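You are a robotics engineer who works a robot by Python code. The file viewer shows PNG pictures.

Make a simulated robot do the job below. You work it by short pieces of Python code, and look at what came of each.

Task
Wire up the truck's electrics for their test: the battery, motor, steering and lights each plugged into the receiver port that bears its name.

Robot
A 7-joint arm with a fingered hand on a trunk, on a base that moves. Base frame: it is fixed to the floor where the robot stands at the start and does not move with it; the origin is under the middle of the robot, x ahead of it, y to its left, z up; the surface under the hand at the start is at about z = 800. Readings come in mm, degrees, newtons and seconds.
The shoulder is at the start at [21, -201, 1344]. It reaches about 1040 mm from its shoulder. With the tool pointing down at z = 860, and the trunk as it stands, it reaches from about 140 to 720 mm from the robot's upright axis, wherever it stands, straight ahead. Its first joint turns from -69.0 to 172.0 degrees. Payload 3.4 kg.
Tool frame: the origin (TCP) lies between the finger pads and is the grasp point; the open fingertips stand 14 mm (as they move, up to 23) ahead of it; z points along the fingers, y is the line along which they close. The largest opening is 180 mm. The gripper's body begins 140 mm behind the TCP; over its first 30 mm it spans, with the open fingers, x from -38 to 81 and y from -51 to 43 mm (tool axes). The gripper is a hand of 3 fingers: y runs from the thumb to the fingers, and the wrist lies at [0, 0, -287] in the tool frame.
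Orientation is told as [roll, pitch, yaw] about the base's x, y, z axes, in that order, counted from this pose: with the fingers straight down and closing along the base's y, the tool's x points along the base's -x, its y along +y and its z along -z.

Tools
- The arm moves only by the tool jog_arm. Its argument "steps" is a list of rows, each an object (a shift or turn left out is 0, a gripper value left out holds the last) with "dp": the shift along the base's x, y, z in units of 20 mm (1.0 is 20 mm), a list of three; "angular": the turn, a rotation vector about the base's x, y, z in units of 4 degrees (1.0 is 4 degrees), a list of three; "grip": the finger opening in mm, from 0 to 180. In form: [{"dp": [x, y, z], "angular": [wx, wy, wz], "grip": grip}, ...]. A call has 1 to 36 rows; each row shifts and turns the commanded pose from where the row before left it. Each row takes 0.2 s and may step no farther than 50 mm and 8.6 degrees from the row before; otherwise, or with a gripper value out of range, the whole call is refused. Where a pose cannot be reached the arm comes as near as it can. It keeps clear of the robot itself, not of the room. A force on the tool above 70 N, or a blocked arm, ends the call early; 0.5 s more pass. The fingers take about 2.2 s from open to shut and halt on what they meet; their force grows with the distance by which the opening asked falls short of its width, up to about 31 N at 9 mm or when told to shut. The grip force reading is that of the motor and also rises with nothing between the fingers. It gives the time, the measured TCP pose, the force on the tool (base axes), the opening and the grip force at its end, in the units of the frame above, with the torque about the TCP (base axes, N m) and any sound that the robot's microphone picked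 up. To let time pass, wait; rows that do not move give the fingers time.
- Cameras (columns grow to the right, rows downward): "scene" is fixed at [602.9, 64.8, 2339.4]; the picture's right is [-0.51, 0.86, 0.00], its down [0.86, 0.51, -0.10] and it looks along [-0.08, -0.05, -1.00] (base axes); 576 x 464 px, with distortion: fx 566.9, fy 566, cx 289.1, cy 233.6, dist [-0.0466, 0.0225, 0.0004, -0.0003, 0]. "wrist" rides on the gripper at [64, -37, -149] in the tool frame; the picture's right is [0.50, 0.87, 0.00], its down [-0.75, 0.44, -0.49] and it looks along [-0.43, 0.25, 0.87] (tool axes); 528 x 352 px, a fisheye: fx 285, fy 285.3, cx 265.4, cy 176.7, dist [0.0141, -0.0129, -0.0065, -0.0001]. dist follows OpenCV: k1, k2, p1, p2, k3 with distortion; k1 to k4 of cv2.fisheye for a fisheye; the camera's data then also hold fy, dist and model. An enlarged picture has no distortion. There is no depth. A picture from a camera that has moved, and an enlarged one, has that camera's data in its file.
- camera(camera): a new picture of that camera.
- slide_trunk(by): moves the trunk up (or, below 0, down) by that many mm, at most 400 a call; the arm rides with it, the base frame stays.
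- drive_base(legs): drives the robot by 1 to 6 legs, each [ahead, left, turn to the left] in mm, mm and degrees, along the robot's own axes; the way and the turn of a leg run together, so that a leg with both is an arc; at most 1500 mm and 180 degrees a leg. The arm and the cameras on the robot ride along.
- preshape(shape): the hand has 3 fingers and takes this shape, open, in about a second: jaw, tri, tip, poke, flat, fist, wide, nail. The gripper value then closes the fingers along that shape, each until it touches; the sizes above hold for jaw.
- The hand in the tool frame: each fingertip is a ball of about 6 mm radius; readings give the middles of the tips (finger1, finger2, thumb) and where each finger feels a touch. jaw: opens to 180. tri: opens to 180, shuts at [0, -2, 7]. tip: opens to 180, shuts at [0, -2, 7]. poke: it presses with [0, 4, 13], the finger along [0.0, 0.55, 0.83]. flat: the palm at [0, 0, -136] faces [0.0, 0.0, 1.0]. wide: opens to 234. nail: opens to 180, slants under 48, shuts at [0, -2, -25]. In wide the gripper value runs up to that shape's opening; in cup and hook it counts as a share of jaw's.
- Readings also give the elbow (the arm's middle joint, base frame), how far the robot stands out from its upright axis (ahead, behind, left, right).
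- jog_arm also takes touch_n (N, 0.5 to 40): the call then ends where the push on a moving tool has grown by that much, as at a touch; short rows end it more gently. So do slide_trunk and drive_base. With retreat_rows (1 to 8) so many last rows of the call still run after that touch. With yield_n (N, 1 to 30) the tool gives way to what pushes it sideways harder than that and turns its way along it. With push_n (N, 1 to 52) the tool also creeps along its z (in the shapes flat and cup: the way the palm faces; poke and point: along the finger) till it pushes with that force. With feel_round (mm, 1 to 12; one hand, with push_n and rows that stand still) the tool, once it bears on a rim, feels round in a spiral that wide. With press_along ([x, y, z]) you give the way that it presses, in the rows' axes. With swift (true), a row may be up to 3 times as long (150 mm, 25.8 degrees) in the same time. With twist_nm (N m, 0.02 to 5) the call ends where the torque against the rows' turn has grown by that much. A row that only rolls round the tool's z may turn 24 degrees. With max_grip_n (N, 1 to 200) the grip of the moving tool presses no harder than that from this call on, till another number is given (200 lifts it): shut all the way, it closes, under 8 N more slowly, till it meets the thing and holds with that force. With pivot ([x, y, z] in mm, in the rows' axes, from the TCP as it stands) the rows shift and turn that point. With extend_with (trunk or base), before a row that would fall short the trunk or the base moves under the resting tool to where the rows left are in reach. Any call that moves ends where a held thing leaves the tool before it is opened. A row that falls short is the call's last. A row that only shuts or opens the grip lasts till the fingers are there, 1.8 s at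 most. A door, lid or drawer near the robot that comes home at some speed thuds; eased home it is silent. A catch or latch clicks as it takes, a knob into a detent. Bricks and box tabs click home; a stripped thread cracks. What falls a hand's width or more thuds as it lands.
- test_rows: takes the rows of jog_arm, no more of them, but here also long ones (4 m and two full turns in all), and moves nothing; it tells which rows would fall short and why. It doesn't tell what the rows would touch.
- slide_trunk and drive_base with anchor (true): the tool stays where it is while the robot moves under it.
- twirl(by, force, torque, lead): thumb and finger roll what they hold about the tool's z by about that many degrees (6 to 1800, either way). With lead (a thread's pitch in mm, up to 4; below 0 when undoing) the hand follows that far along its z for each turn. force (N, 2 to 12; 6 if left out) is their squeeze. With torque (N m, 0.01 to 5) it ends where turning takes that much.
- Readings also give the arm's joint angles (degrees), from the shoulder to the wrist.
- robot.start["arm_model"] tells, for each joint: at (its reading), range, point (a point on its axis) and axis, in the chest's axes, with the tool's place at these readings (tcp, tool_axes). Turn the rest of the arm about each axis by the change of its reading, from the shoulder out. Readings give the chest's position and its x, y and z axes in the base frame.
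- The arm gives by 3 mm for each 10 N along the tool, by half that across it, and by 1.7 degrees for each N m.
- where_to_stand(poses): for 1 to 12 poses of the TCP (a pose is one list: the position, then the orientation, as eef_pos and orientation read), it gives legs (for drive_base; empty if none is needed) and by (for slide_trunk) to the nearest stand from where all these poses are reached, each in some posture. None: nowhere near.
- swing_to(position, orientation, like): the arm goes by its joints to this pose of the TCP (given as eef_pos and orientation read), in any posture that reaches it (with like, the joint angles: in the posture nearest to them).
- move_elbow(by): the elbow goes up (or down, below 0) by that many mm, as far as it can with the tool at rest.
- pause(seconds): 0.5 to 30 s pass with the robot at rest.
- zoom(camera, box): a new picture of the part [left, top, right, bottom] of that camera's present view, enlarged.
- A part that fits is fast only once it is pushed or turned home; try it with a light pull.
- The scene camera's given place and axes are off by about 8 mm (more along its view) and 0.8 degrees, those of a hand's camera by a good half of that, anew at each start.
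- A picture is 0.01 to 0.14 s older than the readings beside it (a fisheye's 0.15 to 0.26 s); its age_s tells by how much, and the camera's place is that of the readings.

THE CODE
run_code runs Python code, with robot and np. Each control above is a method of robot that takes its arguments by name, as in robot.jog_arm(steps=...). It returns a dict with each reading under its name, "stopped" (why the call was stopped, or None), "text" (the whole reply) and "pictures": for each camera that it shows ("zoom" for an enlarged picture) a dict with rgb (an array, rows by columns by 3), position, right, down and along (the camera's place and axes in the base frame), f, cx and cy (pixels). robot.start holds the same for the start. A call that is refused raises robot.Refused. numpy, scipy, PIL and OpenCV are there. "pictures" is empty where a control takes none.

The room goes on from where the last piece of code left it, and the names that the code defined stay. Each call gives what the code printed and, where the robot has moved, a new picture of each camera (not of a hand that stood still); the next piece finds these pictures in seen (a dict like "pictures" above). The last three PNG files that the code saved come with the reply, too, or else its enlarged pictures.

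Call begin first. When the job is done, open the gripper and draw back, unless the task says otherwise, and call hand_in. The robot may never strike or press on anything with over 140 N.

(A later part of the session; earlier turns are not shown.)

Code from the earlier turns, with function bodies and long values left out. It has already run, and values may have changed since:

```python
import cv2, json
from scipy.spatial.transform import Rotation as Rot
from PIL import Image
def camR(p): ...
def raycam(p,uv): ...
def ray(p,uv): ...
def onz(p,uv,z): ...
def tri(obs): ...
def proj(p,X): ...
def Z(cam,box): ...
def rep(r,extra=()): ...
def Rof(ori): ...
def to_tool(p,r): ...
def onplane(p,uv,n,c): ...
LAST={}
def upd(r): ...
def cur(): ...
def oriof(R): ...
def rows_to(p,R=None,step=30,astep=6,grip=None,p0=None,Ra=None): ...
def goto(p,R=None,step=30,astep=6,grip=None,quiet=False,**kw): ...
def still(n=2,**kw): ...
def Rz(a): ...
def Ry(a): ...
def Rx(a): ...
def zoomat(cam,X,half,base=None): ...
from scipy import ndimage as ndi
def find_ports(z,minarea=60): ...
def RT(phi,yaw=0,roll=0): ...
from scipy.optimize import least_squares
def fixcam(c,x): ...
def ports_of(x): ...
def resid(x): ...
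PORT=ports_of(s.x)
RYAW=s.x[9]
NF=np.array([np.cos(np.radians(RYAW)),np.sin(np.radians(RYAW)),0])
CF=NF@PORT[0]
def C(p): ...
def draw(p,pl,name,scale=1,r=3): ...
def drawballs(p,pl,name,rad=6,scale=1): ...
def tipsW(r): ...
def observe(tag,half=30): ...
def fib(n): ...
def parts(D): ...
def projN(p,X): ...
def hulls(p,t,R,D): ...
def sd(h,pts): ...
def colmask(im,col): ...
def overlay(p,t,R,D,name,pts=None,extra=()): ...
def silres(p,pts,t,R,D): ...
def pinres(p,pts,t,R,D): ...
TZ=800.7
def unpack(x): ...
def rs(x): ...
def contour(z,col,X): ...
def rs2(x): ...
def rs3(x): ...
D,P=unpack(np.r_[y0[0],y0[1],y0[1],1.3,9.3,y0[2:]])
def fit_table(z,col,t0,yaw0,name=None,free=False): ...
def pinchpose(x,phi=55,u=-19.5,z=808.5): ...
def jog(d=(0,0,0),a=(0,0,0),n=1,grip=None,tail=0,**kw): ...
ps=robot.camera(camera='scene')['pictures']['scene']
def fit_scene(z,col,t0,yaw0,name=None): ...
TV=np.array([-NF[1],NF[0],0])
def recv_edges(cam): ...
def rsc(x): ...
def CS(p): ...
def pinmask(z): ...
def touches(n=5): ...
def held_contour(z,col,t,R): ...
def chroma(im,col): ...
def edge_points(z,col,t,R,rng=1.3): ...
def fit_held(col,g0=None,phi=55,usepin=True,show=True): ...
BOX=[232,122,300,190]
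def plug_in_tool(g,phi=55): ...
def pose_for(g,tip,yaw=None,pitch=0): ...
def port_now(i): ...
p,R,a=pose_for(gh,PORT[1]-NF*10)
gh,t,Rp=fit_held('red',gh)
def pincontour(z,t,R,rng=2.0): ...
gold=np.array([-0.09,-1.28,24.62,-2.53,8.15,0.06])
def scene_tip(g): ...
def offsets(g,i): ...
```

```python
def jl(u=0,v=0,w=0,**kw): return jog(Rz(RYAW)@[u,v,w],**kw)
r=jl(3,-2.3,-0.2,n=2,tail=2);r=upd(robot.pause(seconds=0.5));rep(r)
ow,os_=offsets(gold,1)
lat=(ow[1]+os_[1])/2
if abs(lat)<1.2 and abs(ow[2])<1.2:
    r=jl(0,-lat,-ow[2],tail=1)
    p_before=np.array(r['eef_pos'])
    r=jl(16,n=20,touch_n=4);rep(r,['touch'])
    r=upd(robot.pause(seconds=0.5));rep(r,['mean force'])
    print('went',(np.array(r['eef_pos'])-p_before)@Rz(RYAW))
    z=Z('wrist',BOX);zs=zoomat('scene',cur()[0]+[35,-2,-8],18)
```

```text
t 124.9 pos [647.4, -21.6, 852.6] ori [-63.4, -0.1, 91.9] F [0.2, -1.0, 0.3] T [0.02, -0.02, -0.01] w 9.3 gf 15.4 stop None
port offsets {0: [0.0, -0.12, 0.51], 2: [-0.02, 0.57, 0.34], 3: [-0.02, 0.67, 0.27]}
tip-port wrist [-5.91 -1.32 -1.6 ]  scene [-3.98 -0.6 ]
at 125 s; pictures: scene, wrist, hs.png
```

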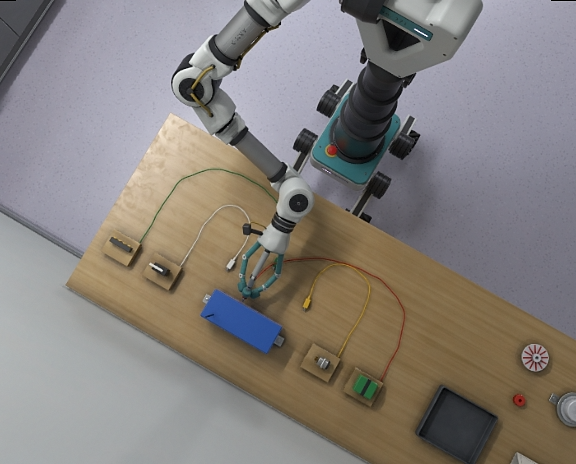

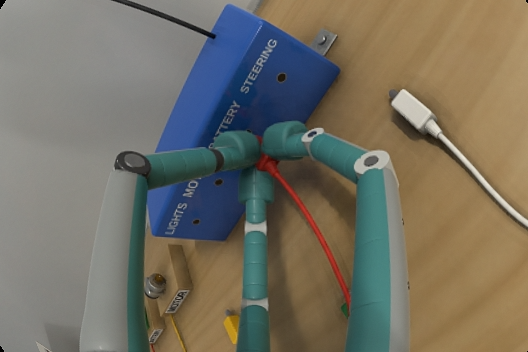

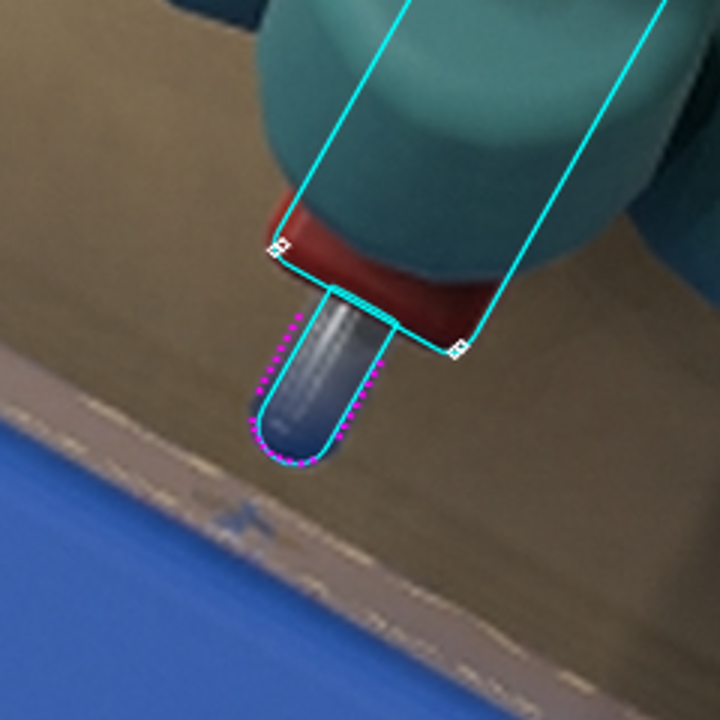

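```python
def hand_fix(po):
    def f(x):
        out=[]
        for k,(d,z,uv) in po.items():
            Rr=Rot.from_rotvec(x[3:],degrees=True).as_matrix();pt=cur()[0]
            P=pt+Rr.T@(PORT[k]-x[:3]-pt)
            out+=list((proj(z,P)-uv)/z['f']*np.linalg.norm(P-z['position'])/0.08)
        return np.r_[out,x[:3]/0.8,x[3:]/0.15]
    return least_squares(f,np.zeros(6)).x
def offsets(g,i,scene=True):
    po=port_now(i);dx=hand_fix(po)
    pt,Rt=cur();tp,Rp=plug_in_tool(g)
    tw=pt+dx[:3]+Rot.from_rotvec(dx[3:],degrees=True).as_matrix()@Rt@(tp+Rp@[10,0,0])
    ow=(tw-PORT[i])@Rz(RYAW);os_=ow
    if scene:
        _,ts=scene_tip(g);os_=(ts-PORT[i])@Rz(RYAW)
    print('fix',dx,'tip-port wrist',ow,' scene',os_[:2]);return ow,os_
for k in range(3):
    ow,os_=offsets(gold,1);lat=(ow[1]+os_[1])/2
    if abs(lat)<0.6 and abs(ow[2])<0.6: break
    r=jl(0,-lat*0.8,-ow[2]*0.8,tail=1);r=upd(robot.pause(seconds=0.5));rep(r)
p_before=np.array(r['eef_pos'])
r=jl(15,n=20,touch_n=4);rep(r,['touch'])
r=upd(robot.pause(seconds=0.5));rep(r,['mean force'])
print('went',(np.array(r['eef_pos'])-p_before)@Rz(RYAW))
ow,os_=offsets(gold,1,False)
z=Z('wrist',BOX);zs=zoomat('scene',cur()[0]+[35,-2,-8],18)
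Image.fromarray(z['rgb']).save('a.png');Image.fromarray(zs['rgb']).save('b.png')
```

```text
port offsets {0: [0.0, -0.12, 0.51], 2: [-0.02, 0.57, 0.35], 3: [-0.02, 0.66, 0.26]}
fix [ 0.87  0.24 -1.01  0.09  0.02 -0.01] tip-port wrist [-5.03 -0.73 -2.24]  scene [-3.99 -0.59]
t 126.0 pos [646.9, -21.3, 856.3] ori [-63.4, -0.1, 91.9] F [-0.8, -0.3, -0.7] T [0.0, -0.01, -0.03] w 9.3 gf 15.8 stop None
port offsets {0: [-0.01, 0.46, -0.35], 2: [-0.03, 0.95, -0.56], 3: [-0.03, 0.93, -0.65]}
fix [ 0.62 -0.42  0.02  0.13 -0.    0.01] tip-port wrist [-5.79 -1.05  2.5 ]  scene [-4.23  0.44]
t 127.1 pos [648.6, -20.6, 852.9] ori [-63.4, -0.2, 91.9] F [0.1, -0.8, 0.3] T [0.01, -0.02, 0.02] w 9.3 gf 15.7 stop None
port offsets {0: [-0.01, 0.4, -0.7], 2: [-0.02, 0.81, -0.81], 3: [-0.02, 0.73, -0.88]}
fix [ 0.54 -0.39  0.39  0.1  -0.01  0.05] tip-port wrist [-4.15 -0.32 -0.53]  scene [-4.13  1.06]
t 130.4 pos [656.4, -21.7, 853.2] ori [-63.4, -0.2, 91.9] F [-1.5, 0.5, 0.9] T [-0.01, -0.01, 0.01] w 9.3 gf 16.0 stop stopped in row 14: the force on the tool changed by as much as was asked; the commanded pose now lies on the row's line, as far along as the tool got
   touch [[6.0, 4.6, 7.4], [-6.6, 4.4, 6.3], [0.3, -0.2, 7.2]]
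t 130.9 pos [656.4, -21.7, 853.1] ori [-63.5, -0.1, 92.0] F [-1.3, 0.0, 0.5] T [0.0, -0.01, 0.01] w 9.3 gf 16.1 stop None
   mean force [-1.84, -0.23, 0.16]
went [ 7.76 -1.33  0.2 ]
port offsets {0: [0.03, -1.04, 0.03], 2: [0.03, -1.0, -0.11], 3: [0.04, -1.3, -0.18]}
fix [-0.09  0.95  0.06  0.13  0.    0.07] tip-port wrist [ 3.04 -0.24 -0.6 ]  scene [ 3.04 -0.24]
at 131 s; pictures: scene, wrist, hs.png, a.png, b.png
```

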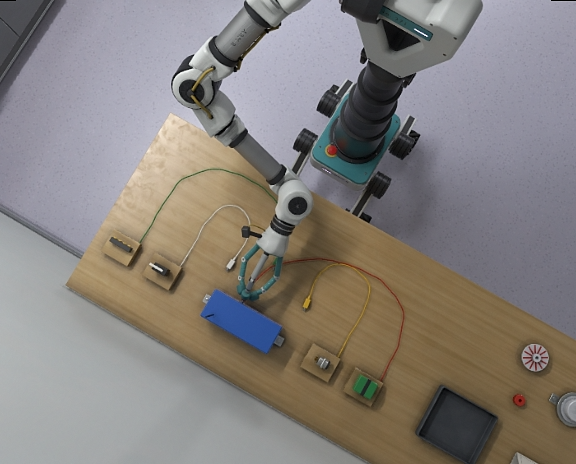

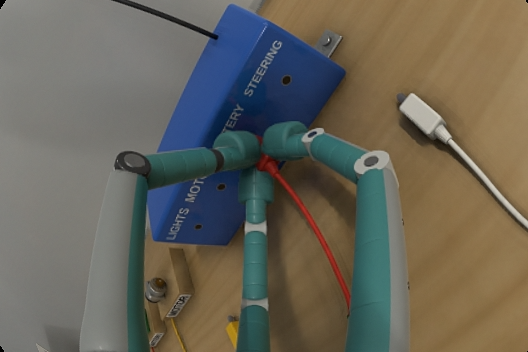

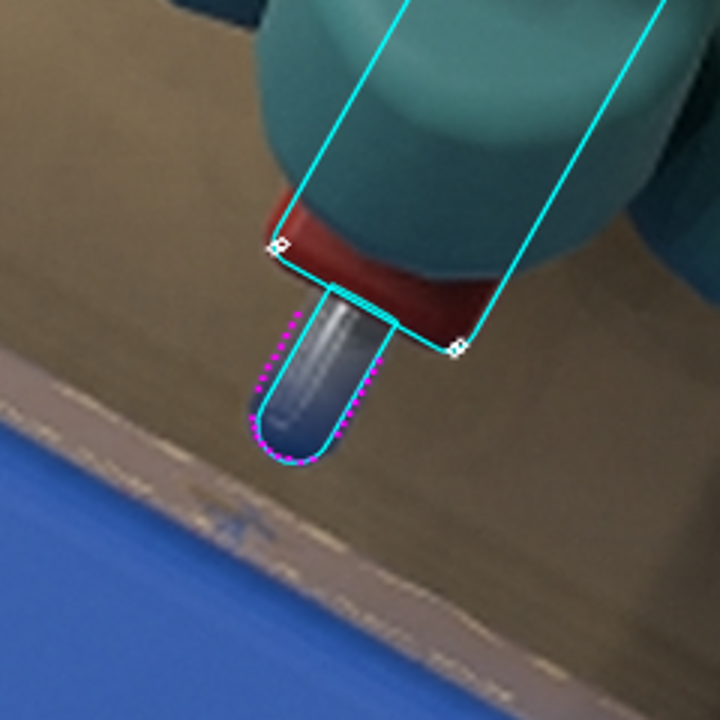

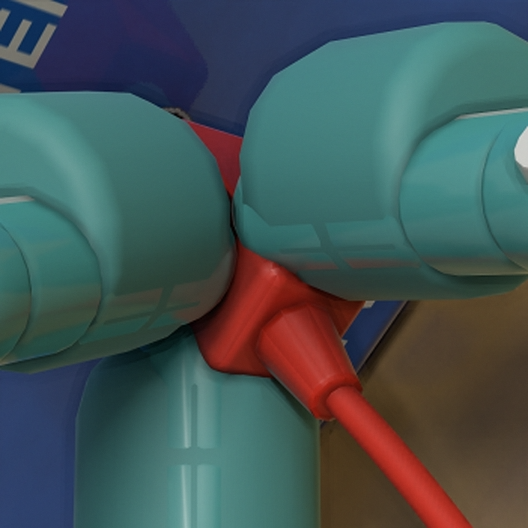

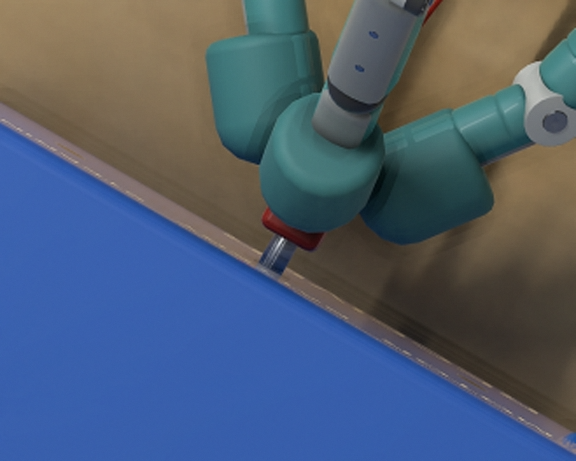

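```python
def look(g,i):
    ow,os_=offsets(g,i,False)
    z=Z('wrist',BOX);zs=CS(Z('scene',np.r_[proj(CS(ps),PORT[i]-NF*12)-14,proj(CS(ps),PORT[i]-NF*12)+14]))
    im=zs['rgb'].copy()
    for v in(-24,24):
        a=proj(zs,PORT[i]+TV*v);b=proj(zs,PORT[i]+TV*v*0.55);cv2.line(im,tuple(int(round(k)) for k in a),tuple(int(round(k)) for k in b),(255,255,0),1)
    Image.fromarray(z['rgb']).save('a.png');Image.fromarray(im).save('b.png')
    return ow
p_before=cur()[0]
r=jl(10,n=14,touch_n=11);print(r['text'])
r=upd(robot.pause(seconds=0.5));rep(r,['mean force'])
print('went',(np.array(r['eef_pos'])-p_before)@Rz(RYAW))
ow=look(gold,1)
```

```text
time_s: 134.0
eef_pos: [659.9, -20.5, 853.7]
orientation: [-63.2, -0.1, 92.1]
ft_force: [-10.6, -1.0, 2.0]
torque: [0.01, 0.03, -0.01]
width: 9.6
grasp_force: 17.9
shape: tri
fingertips: [[8.8, 5.1, 6.3], [-9.6, 4.4, 6.4], [-0.8, -3.5, 4.5]]
touch: [[5.9, 4.1, 5.8], [-7.3, 5.1, 6.0], [-0.1, 0.9, 6.0]]
joint angles: [52.5, 26.5, -106.9, 90.8, -20.1, -67.9, -67.8]
elbow: [296.2, -344.8, 1119.4]
joints allow a turn about the tool's z of: [270.0, -130.0]
trunk travel left (down, up): [-451.0, 92.0]
robot x, y, heading: [-1.3, 2.2, 0.1]
stands out: [673.0, 256.0, 239.0, 428.0]
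chest position: [2.8, -4.7, 1343.7]
chest axes: [[1.0, 0.0, -0.0057], [0.0, 1.0, 0.0033], [0.0057, -0.0033, 1.0]]
t 134.5 pos [660.1, -20.5, 853.6] ori [-63.2, -0.1, 92.2] F [-11.4, -0.7, 1.9] T [0.0, 0.03, -0.01] w 9.7 gf 19.3 stop None
   mean force [-10.65, -0.63, 1.63]
went [3.73 1.09 0.5 ]
port offsets {0: [-0.01, 0.49, -0.03], 2: [-0.04, 1.21, -0.3], 3: [-0.04, 1.35, -0.43]}
fix [ 0.92 -0.36 -0.53  0.12  0.01 -0.03] tip-port wrist [ 7.69 -0.44 -0.86]  scene [ 7.69 -0.44]
at 135 s; pictures: scene, wrist, a.png, b.png
```

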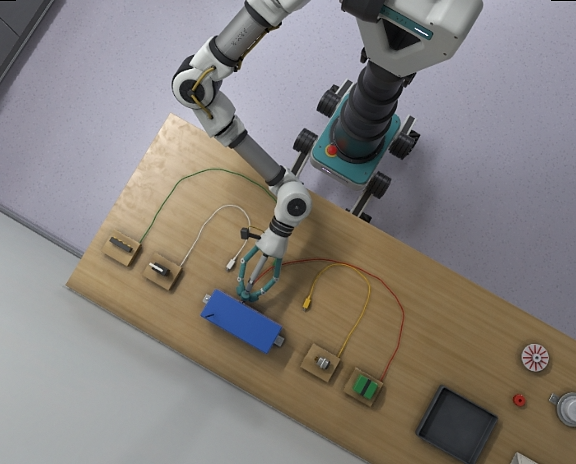

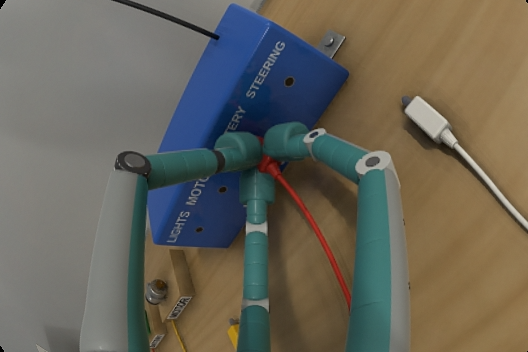

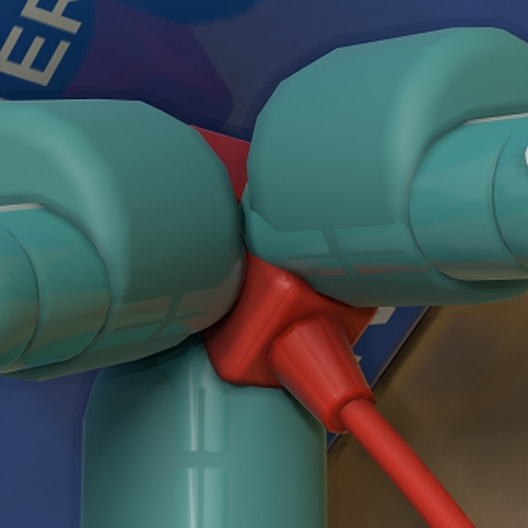

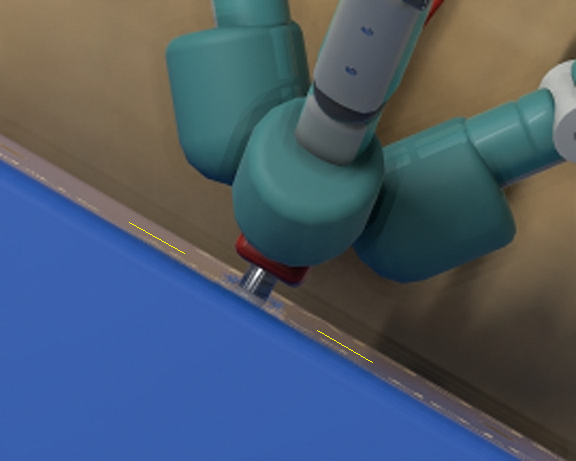

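```python
for k in range(3):
    r=jl(2,0,0.3,n=3,tail=2,touch_n=12)
    print([l for l in r['text'].split('\n') if 'sound' in l or 'click' in l or 'stopped' in l])
    rep(r,['mean force','touch'])
    if 'click' in r['text'] or r['ft_force'][0]<-22: break
r=upd(robot.pause(seconds=0.5))
ow=look(gold,1)
```

```text
[]
t 135.7 pos [662.1, -19.5, 854.0] ori [-63.3, -0.1, 92.1] F [-9.8, -1.6, 1.0] T [-0.04, 0.03, 0.0] w 10.3 gf 19.9 stop None
   mean force [-9.34, -0.69, 1.62]
   touch [[6.3, 4.7, 5.7], [-7.2, 5.3, 6.1], [0.2, 0.2, 6.4]]
[]
t 136.9 pos [662.9, -20.6, 854.2] ori [-63.3, -0.1, 92.1] F [-11.4, -1.8, 2.1] T [-0.02, 0.03, 0.0] w 10.1 gf 19.6 stop None
   mean force [-10.85, -0.76, 1.59]
   touch [[5.9, 4.7, 6.0], [-7.5, 4.4, 5.4], [0.6, 1.4, 5.2]]
[]
t 138.1 pos [663.4, -20.5, 854.5] ori [-63.2, -0.1, 92.1] F [-16.0, -2.5, 3.7] T [-0.01, 0.09, -0.04] w 10.1 gf 19.8 stop None
   mean force [-14.63, -2.19, 2.31]
   touch [[5.7, 5.2, 6.6], [-7.4, 4.3, 6.0], [-0.5, 0.5, 6.4]]
port offsets {0: [-0.01, 0.27, 0.63], 2: [-0.03, 1.17, 0.56], 3: [-0.04, 1.33, 0.51]}
fix [ 1.1  -0.14 -1.43  0.04  0.01  0.  ] tip-port wrist [11.38 -0.17 -1.67]  scene [11.38 -0.17]
at 139 s; pictures: scene, wrist, a.png, b.png
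```

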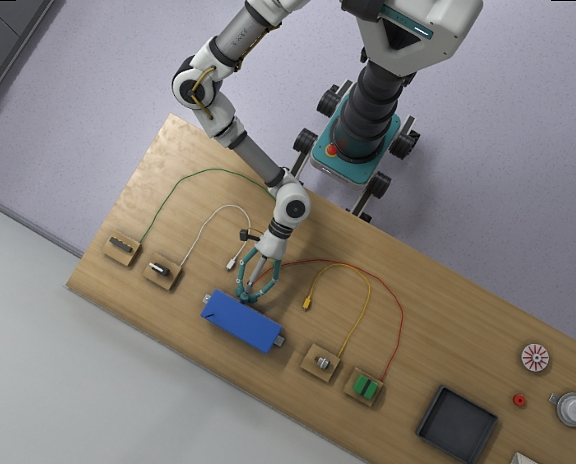

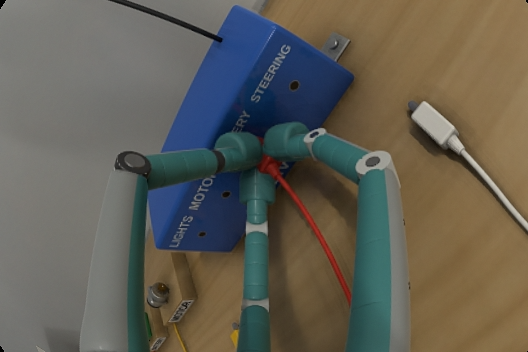

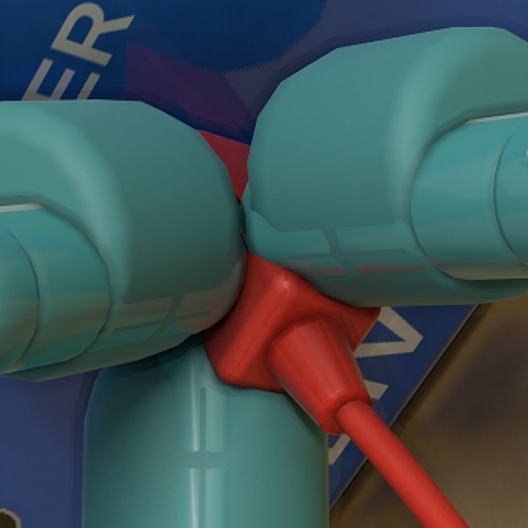

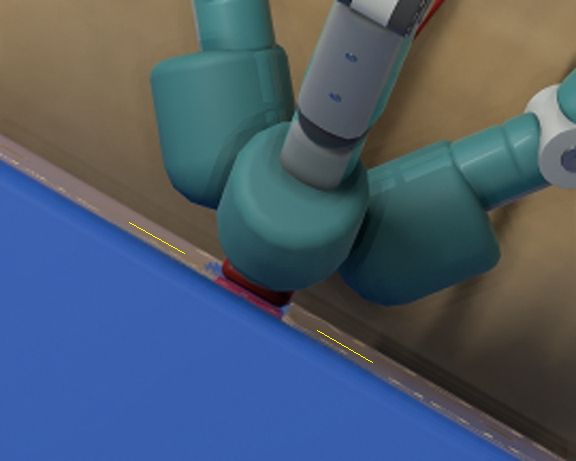

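```python
def snd(r): return [l for l in r['text'].split('\n') if 'sound' in l or 'click' in l or 'heard' in l]
r=jl(1.5,0.5,0.3,n=2,tail=2,touch_n=10);print(snd(r));rep(r,['mean force'])
r=upd(robot.pause(seconds=0.5));ow=offsets(gold,1,False)
for k in range(6):
    fx=r['mean force'][0]
    if fx>-2: break
    r=jl(-min(3,-fx*0.25),tail=3);rep(r,['mean force'])
r=jog(grip=26,tail=2);rep(r,['touch','mean force'])
zt=Z('wrist',[215,105,315,205]);Image.fromarray(zt['rgb']).save('c.png')
```

```text
[]
t 140.2 pos [666.4, -20.9, 856.3] ori [-63.2, -0.1, 92.1] F [-12.7, -2.3, 4.9] T [0.0, 0.11, -0.02] w 11.5 gf 24.8 stop None
   mean force [-14.4, -2.28, 3.91]
port offsets {0: [-0.01, 0.46, -0.18], 2: [-0.04, 1.27, -0.38], 3: [-0.04, 1.41, -0.47]}
fix [ 0.98 -0.33 -0.47  0.1   0.   -0.01] tip-port wrist [14.04 -1.03  1.99]  scene [14.04 -1.03]
t 141.7 pos [666.1, -20.9, 856.5] ori [-63.3, -0.1, 92.1] F [-8.1, -1.4, 3.1] T [0.01, 0.05, -0.04] w 11.5 gf 25.2 stop None
   mean force [-8.95, -1.31, 3.0]
t 143.2 pos [666.7, -20.9, 855.6] ori [-63.4, -0.1, 91.9] F [-4.8, -1.2, 1.9] T [0.02, 0.02, 0.03] w 10.1 gf 20.5 stop None
   mean force [-5.24, -0.92, 2.66]
t 144.7 pos [665.2, -20.5, 856.2] ori [-63.5, -0.2, 91.9] F [-0.2, 0.1, 2.9] T [0.02, 0.02, 0.02] w 9.9 gf 19.1 stop None
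   mean force [-1.21, 0.35, 2.0]
t 146.2 pos [664.3, -20.8, 853.9] ori [-63.4, -0.1, 91.8] F [-2.2, -0.5, -0.8] T [0.05, -0.01, -0.01] w 25.0 gf 0.0 stop None
   touch [None, None, [1.8, -19.2, 13.7]]
   mean force [-0.62, 0.04, 0.94]
at 146 s; pictures: scene, wrist, c.png
```

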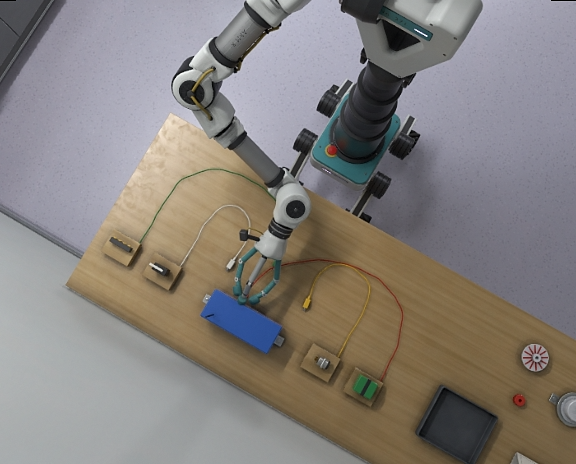

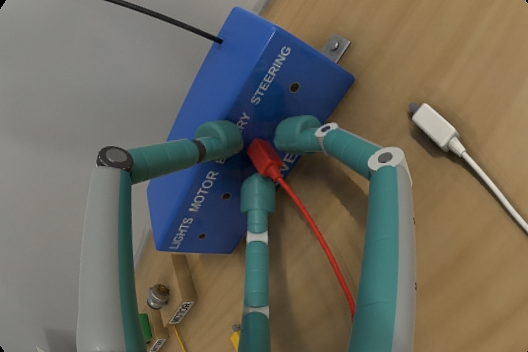

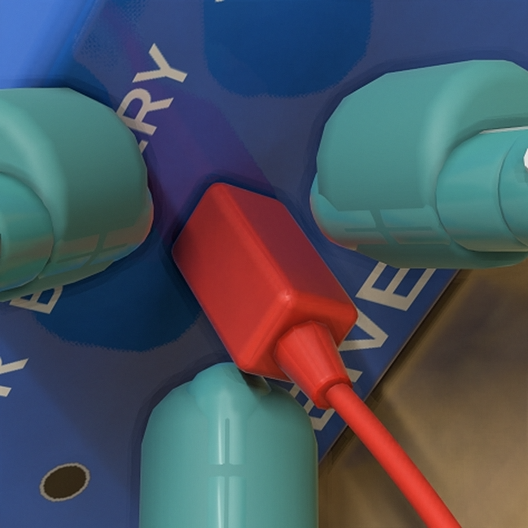

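```python
r=jl(-5,0,1,tail=0);r=jl(-10,0,24,n=3);r=jl(-30,0,10,n=3,grip=70,tail=1);rep(r)
r=upd(robot.pause(seconds=0.6))
def fit_in_port(i,col,name='a.png'):
    po=port_now(i)
    pw=robot.camera(camera='wrist')['pictures']['wrist']
    z=C(zoomat('wrist',PORT[i]-NF*16,36,C(pw)))
    dx=hand_fix(po);pt=cur()[0];Rr=Rot.from_rotvec(dx[3:],degrees=True).as_matrix()
    z=dict(z);z['position']=pt+dx[:3]+Rr@(z['position']-pt)
    for k in('right','down','along'): z[k]=Rr@z[k]
    mk=lambda x:(PORT[i]+Rz(RYAW)@x[:3],Rz(RYAW)@Rot.from_euler('xyz',x[3:6],degrees=True).as_matrix())
    x=np.zeros(6)
    for fs,rng in((0.8,2.5),(0.4,1.5),(0.2,1.0)):
        pts=edge_points(z,col,*mk(x),rng)
        def f(x):
            rob=silres(z,pts,*mk(x),D);rob=np.sign(rob)*fs*np.sqrt(np.log1p((rob/fs)**2))/0.5
            return np.r_[rob,x[1:3]/0.25,x[3]/15,x[4:]/4]
        x=least_squares(f,x).x
    overlay(z,*mk(x),D,name,pts);print(col,'seat (u,v,w,roll,pitch,yaw)',x,len(pts));return x
def topview(i,name='b.png'):
    c=proj(CS(ps),PORT[i]-NF*12);zs=CS(Z('scene',np.r_[c-14,c+14]));im=zs['rgb'].copy()
    for v in(-20,20):
        a=proj(zs,PORT[i]+TV*v);b=proj(zs,PORT[i]+TV*v*0.55);cv2.line(im,tuple(int(round(k)) for k in a),tuple(int(round(k)) for k in b),(255,255,0),1)
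    Image.fromarray(im).resize((864,691),Image.BICUBIC).save(name)
x=fit_in_port(1,'red');topview(1)
```

```text
t 149.5 pos [620.9, -22.1, 888.8] ori [-63.5, -0.1, 91.9] F [0.0, 0.4, -0.9] T [0.0, 0.01, -0.04] w 70.2 gf 0.1 stop None
port offsets {0: [0.05, -1.57, 0.12], 2: [0.04, -1.35, -0.13], 3: [0.04, -1.51, -0.25]}
red seat (u,v,w,roll,pitch,yaw) [ 0.25 -0.02  0.13 -3.35 -2.71 -1.52] 194
at 150 s; pictures: scene, wrist, a.png, b.png
```

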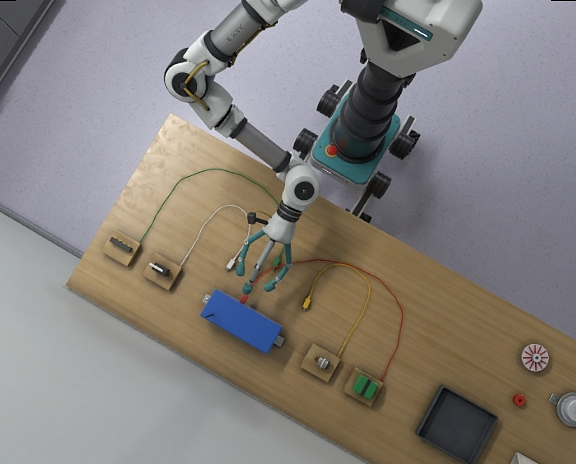

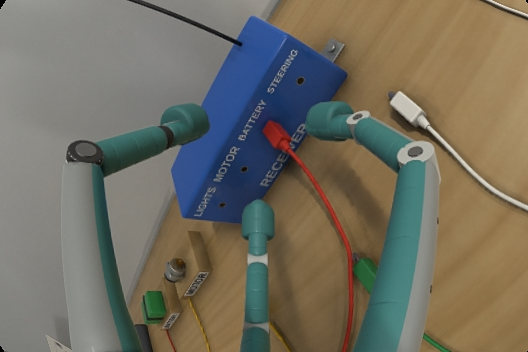

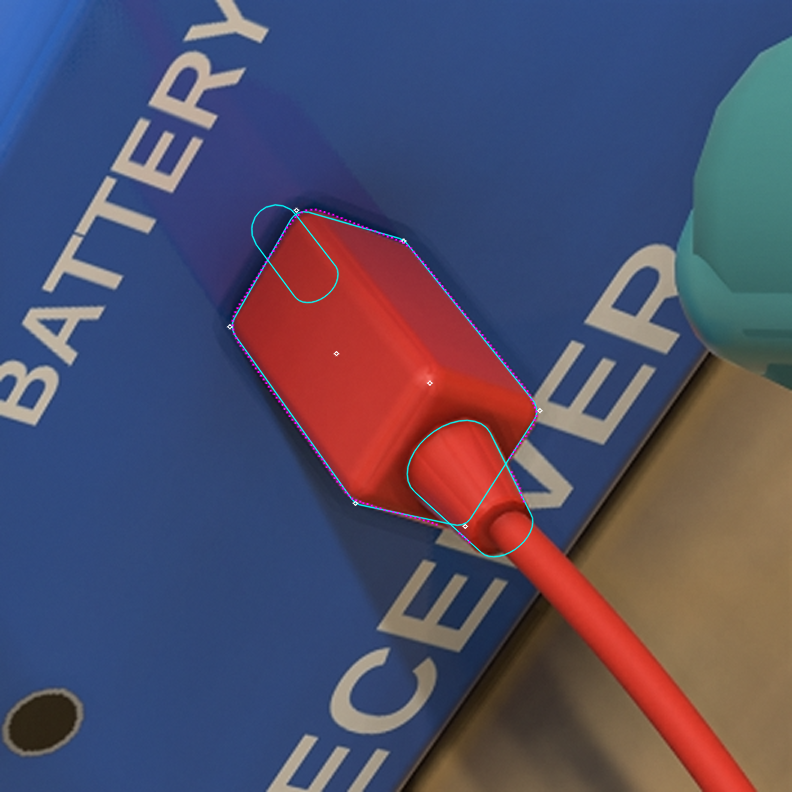

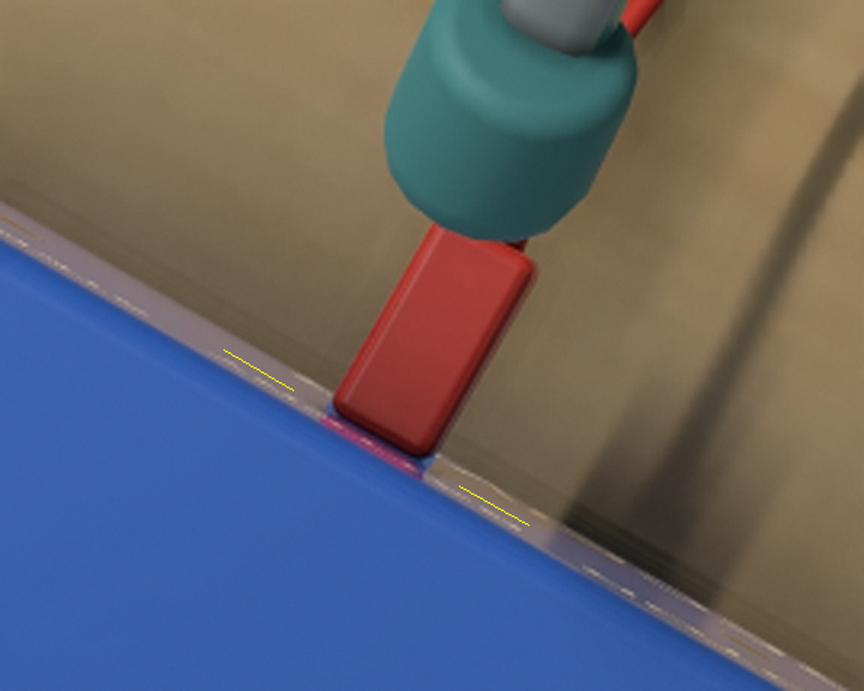

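```python
xy_=fit_scene(CS(zoomat('scene',[600,128,807],30,CS(ps))),'yellow',[610,130,807],8)
def hover(x,col,h=30):
    p,R=pinchpose(x)
    r=goto([p[0],p[1],890],R,grip=28,quiet=True)
    r=goto(p+[0,0,h],R,step=12,quiet=True)
    r=upd(robot.pause(seconds=0.6));rep(r,['elbow','joint angles'])
    pw=robot.camera(camera='wrist')['pictures']['wrist']
    z=zoomat('wrist',np.r_[x[:2],807]-[12,0,0],45,C(pw))
    return fit_table(z,col,[*x[:2],807],x[2],'o1.png')
xy2=hover(xy_,'yellow',22)
zs=Z('scene',[230,220,400,357]);Image.fromarray(zs['rgb']).save('b.png')
```

```text
yellow scene fit [609.44 132.02   8.68] med 0.3 77
t 154.0 pos [586.3, 130.5, 840.8] ori [-54.9, 0.0, 99.0] F [-0.5, 0.4, 0.5] T [0.01, -0.04, -0.02] w 27.9 gf 0.2 stop None
   elbow [311.1, -251.4, 1096.0]
   joint angles [51.1, 12.2, -107.1, 91.6, -9.7, -74.3, -76.9]
yellow fit [609.11 130.37   8.26] med 0.09 167
at 154 s; pictures: scene, wrist, o1.png, b.png
```

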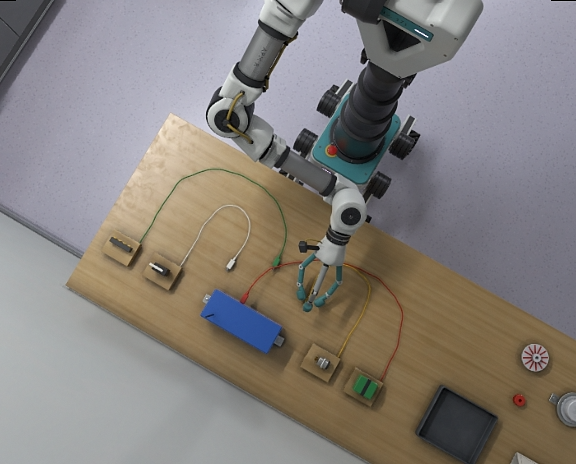

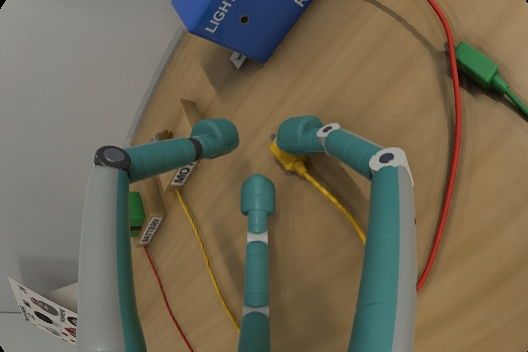

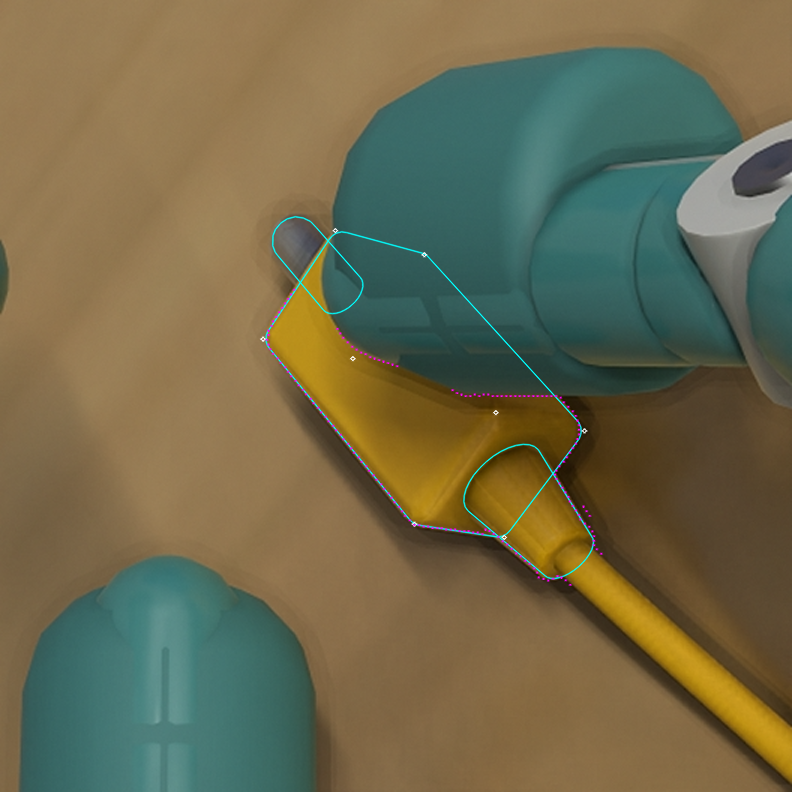

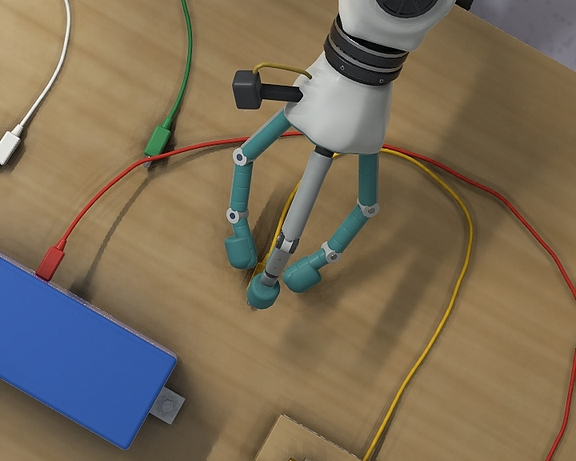

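```python
def settle_on(x,col,ut=-20.0):
    p,R=pinchpose(x,u=ut)
    r=goto(p+[0,0,10],R,step=6,quiet=True)
    r=jog([0,0,-14],n=14,touch_n=2.0);rep(r,['touch'])
    for k in range(3):
        r=upd(robot.pause(seconds=0.6))
        pw=robot.camera(camera='wrist')['pictures']['wrist']
        z=zoomat('wrist',np.r_[x[:2],807]-[12,0,0],50,C(pw))
        pt,Rt=cur()
        # table height as felt: the lower tips stand 7 mm over it
        dz=(pt+Rt@[0,10,7.2])[2]-(TZ+6.7)
        zz=dict(z);zz['position']=z['position']-[0,0,dz]
        x=fit_table(zz,col,[*x[:2],807],x[2],'o1.png')
        e=(pt+Rt@[0,7.2,7]-np.r_[x[:2],807])@Rz(x[2]);print('dz',round(dz,2),'pinch point in plug frame',e)
        if abs(e[0]-ut)<1.2 and abs(e[1])<1.2 or k==2: break
        r=jog([0,0,2.5]);r=jog(Rz(x[2])@[ut-e[0],-e[1],0],tail=1);r=jog([0,0,-7],n=8,touch_n=2.0)
    return x
def pinch():
    r=jog(grip=20,tail=1)
    r=jog([0,0,-5],n=7,touch_n=1.5);rep(r,['touch'])
    for g in(15,11.5,8):
        r=jog(grip=g,tail=2)
    rep(r,['touch','fingertips','mean force'])
    return r
xy3=settle_on(xy2,'yellow')
r=pinch()
z=Z('wrist',BOX);Image.fromarray(z['rgb']).save('a.png')
```

```text
t 158.4 pos [588.5, 127.3, 818.9] ori [-54.7, 0.0, 98.2] F [0.2, -1.4, 1.2] T [-0.04, -0.01, 0.02] w 27.1 gf 0.1 stop stopped in row 14: the force on the tool changed by as much as was asked; the commanded pose now lies on the row's line, as far along as the tool got
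   touch [[18.9, 14.5, 12.1], [-18.8, 15.0, 12.4], None]
yellow fit [610.27 131.71   7.68] med 0.1 185
dz -0.62 pinch point in plug frame [-20.2   -1.4    2.18]
yellow fit [610.18 130.83   7.63] med 0.08 184
dz -0.92 pinch point in plug frame [-19.74   0.32   1.88]
t 166.1 pos [588.9, 128.0, 817.8] ori [-54.8, 0.1, 98.1] F [0.9, -0.2, 1.2] T [-0.04, 0.02, 0.0] w 20.5 gf 0.0 stop stopped in row 5: the force on the tool changed by as much as was asked; the commanded pose now lies on the row's line, as far along as the tool got
   touch [[21.1, 16.2, 6.8], [-21.2, 15.7, 7.3], None]
t 170.0 pos [589.0, 128.0, 817.5] ori [-54.8, 0.2, 98.1] F [-0.2, -0.8, -0.3] T [-0.01, 0.0, 0.0] w 10.7 gf 9.8 stop None
   touch [[5.9, 3.8, 6.4], [-6.6, 3.8, 7.5], [0.5, -1.9, 6.6]]
   fingertips [[9.7, 4.2, 7.2], [-10.3, 3.1, 7.0], [0.3, -5.7, 5.1]]
   mean force [-0.01, -0.02, 0.04]
at 170 s; pictures: scene, wrist, o1.png, a.png
```

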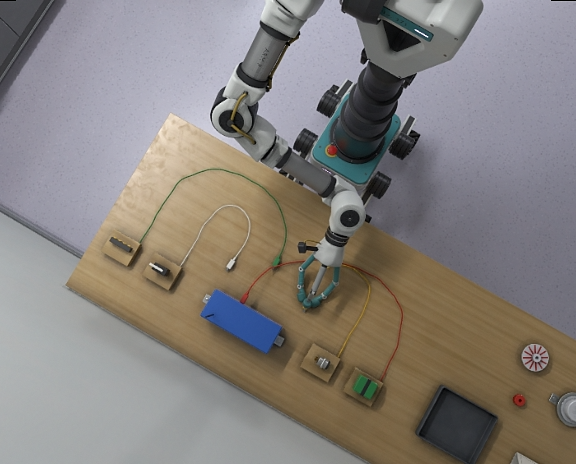

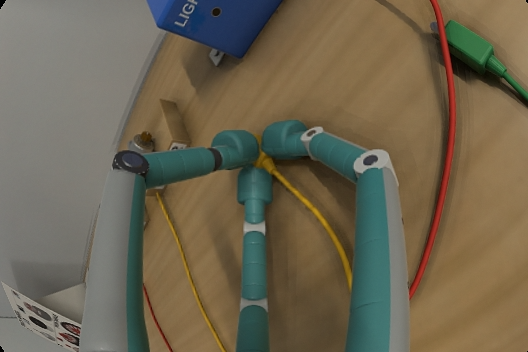

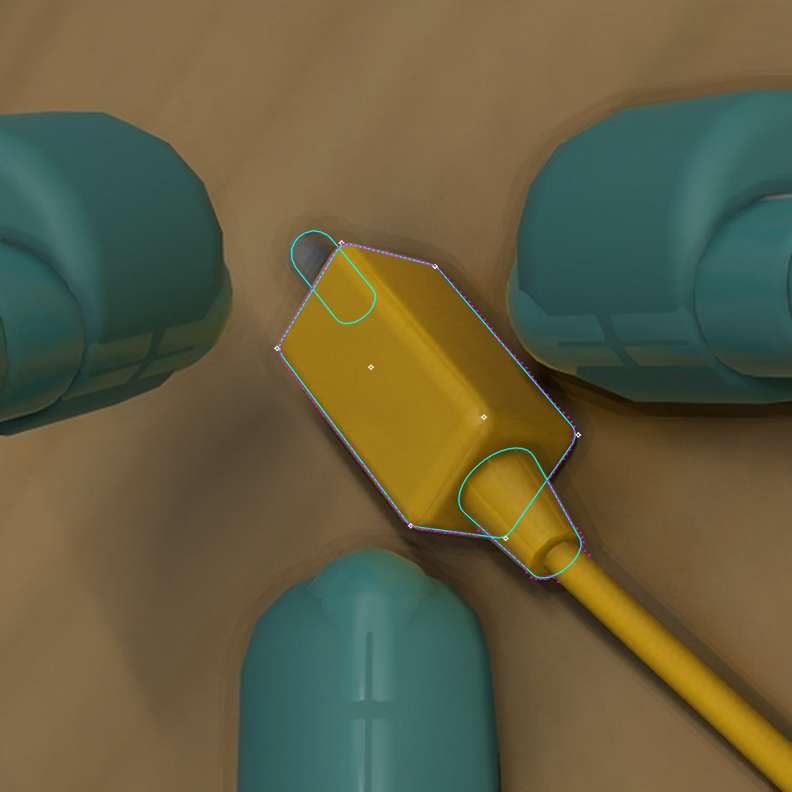

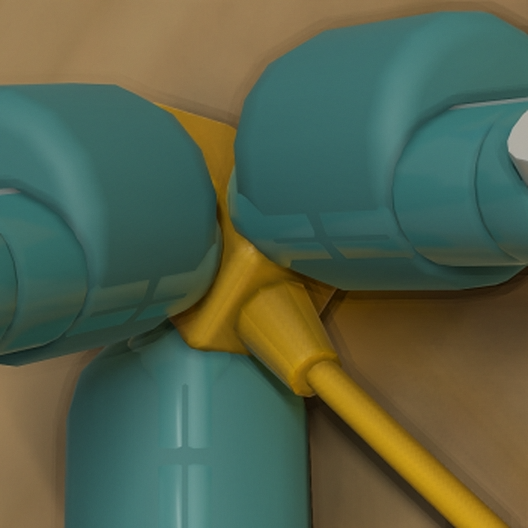

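```python
r=jog([0,0,8],n=2);r=jog([4,0,26],n=4,tail=1)
r=jog(grip=4.5,tail=3);rep(r,['touch','fingertips'])
gy,t,Rp=fit_held('yellow',np.array([0,-1.8,25,0,7,0]))
```

```text
t 173.8 pos [591.8, 128.7, 851.0] ori [-54.8, 0.2, 98.1] F [-0.3, -0.4, 0.3] T [0.0, 0.01, -0.01] w 10.6 gf 20.3 stop None
   touch [[6.0, 3.3, 5.9], [-7.1, 4.1, 5.8], [-0.1, 0.2, 6.4]]
   fingertips [[9.9, 3.0, 7.0], [-9.8, 3.7, 6.1], [0.5, -1.8, 3.6]]
in hand [-0.16 -1.97 27.48 -3.18  9.76  1.53 -0.36  0.24] n 64 tip [624.85 133.67 835.04] +- [0.55 0.31 1.27] axis yaw/pitch 9.6 -10.0 gf 16.0
touch in plug frame [[-20.9, -5.7, 3.2], [-20.8, 7.0, 3.1], [-20.6, 0.2, 7.3]]
at 177 s; pictures: scene, wrist, hw.png, hs.png
```

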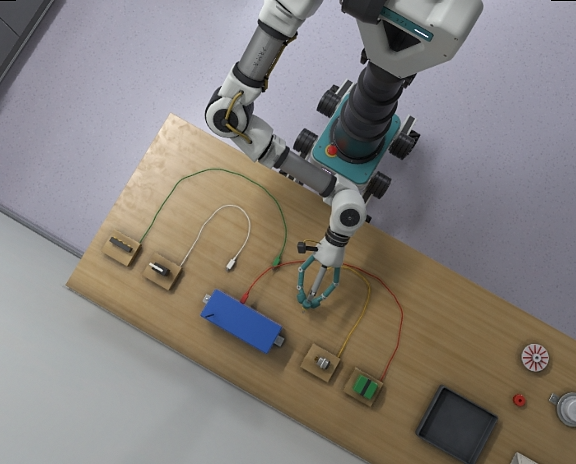

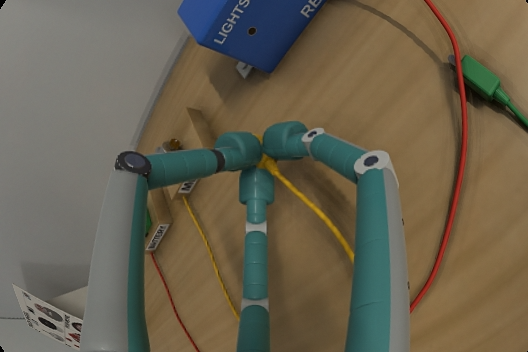

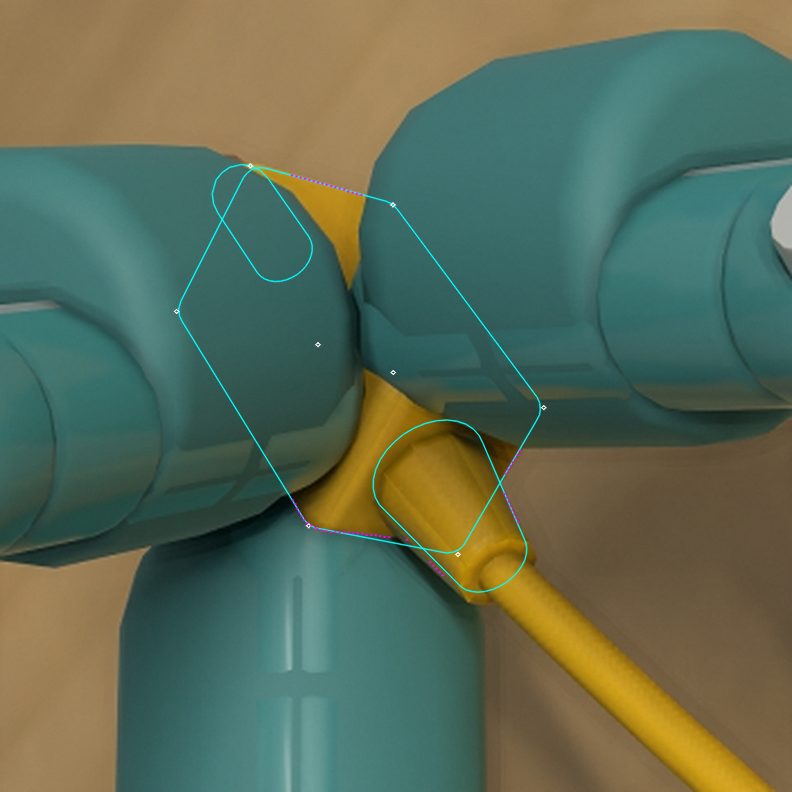

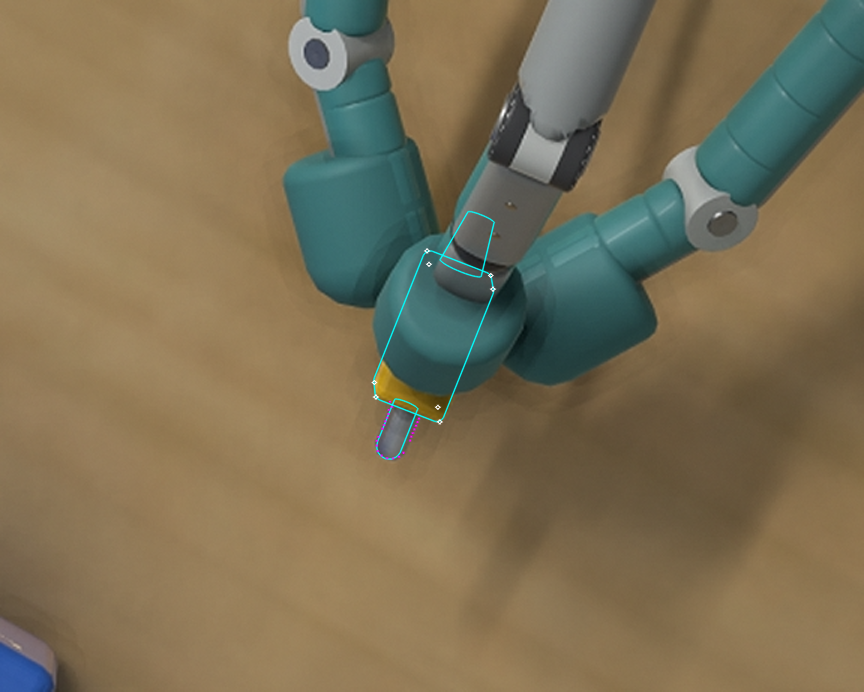

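```python
p,R,a=pose_for(gy,PORT[2]-NF*8);print(p,a)
r=goto([620,110,862],R,step=12,astep=2,quiet=True)
r=goto([632,p[1],862],R,step=12,quiet=True)
r=goto(p,R,step=6)
r=upd(robot.pause(seconds=0.6))
gy2,t,Rp=fit_held('yellow',gy)
Image.open('hw.png').save('a.png')
ow,os_=offsets(gy,2);ow2,_=offsets(gy2,2,False)
```

```text
[640.73  28.13 853.92] [64.76  0.18]
t 182.3 pos [641.0, 27.2, 853.4] ori [-64.7, 0.1, 90.0] F [-0.1, 0.5, 0.4] T [0.01, -0.03, -0.05] w 8.4 gf 14.2 stop None
in hand [-1.21 -1.45 26.76 -3.06 12.82  1.4   0.23  0.04] n 61 tip [675.99  28.13 843.03] +- [0.57 0.25 1.29] axis yaw/pitch 1.4 -3.1 gf 13.5
touch in plug frame [[-21.4, -6.8, 1.1], [-20.5, 6.3, 2.1], [-18.8, -1.5, 5.9]]
port offsets {0: [0.0, -0.01, 1.59], 3: [-0.01, 0.38, 1.11]}
fix [ 0.41  0.01 -1.5   0.12  0.04 -0.09] tip-port wrist [-7.18 -1.62 -1.79]  scene [-8.17 -0.41]
port offsets {0: [0.0, -0.01, 1.59], 3: [-0.01, 0.38, 1.11]}
fix [ 0.41  0.01 -1.5   0.12  0.04 -0.09] tip-port wrist [-8.05 -0.56 -2.47]  scene [-8.05 -0.56]
at 185 s; pictures: scene, wrist, hw.png, a.png, hs.png
```

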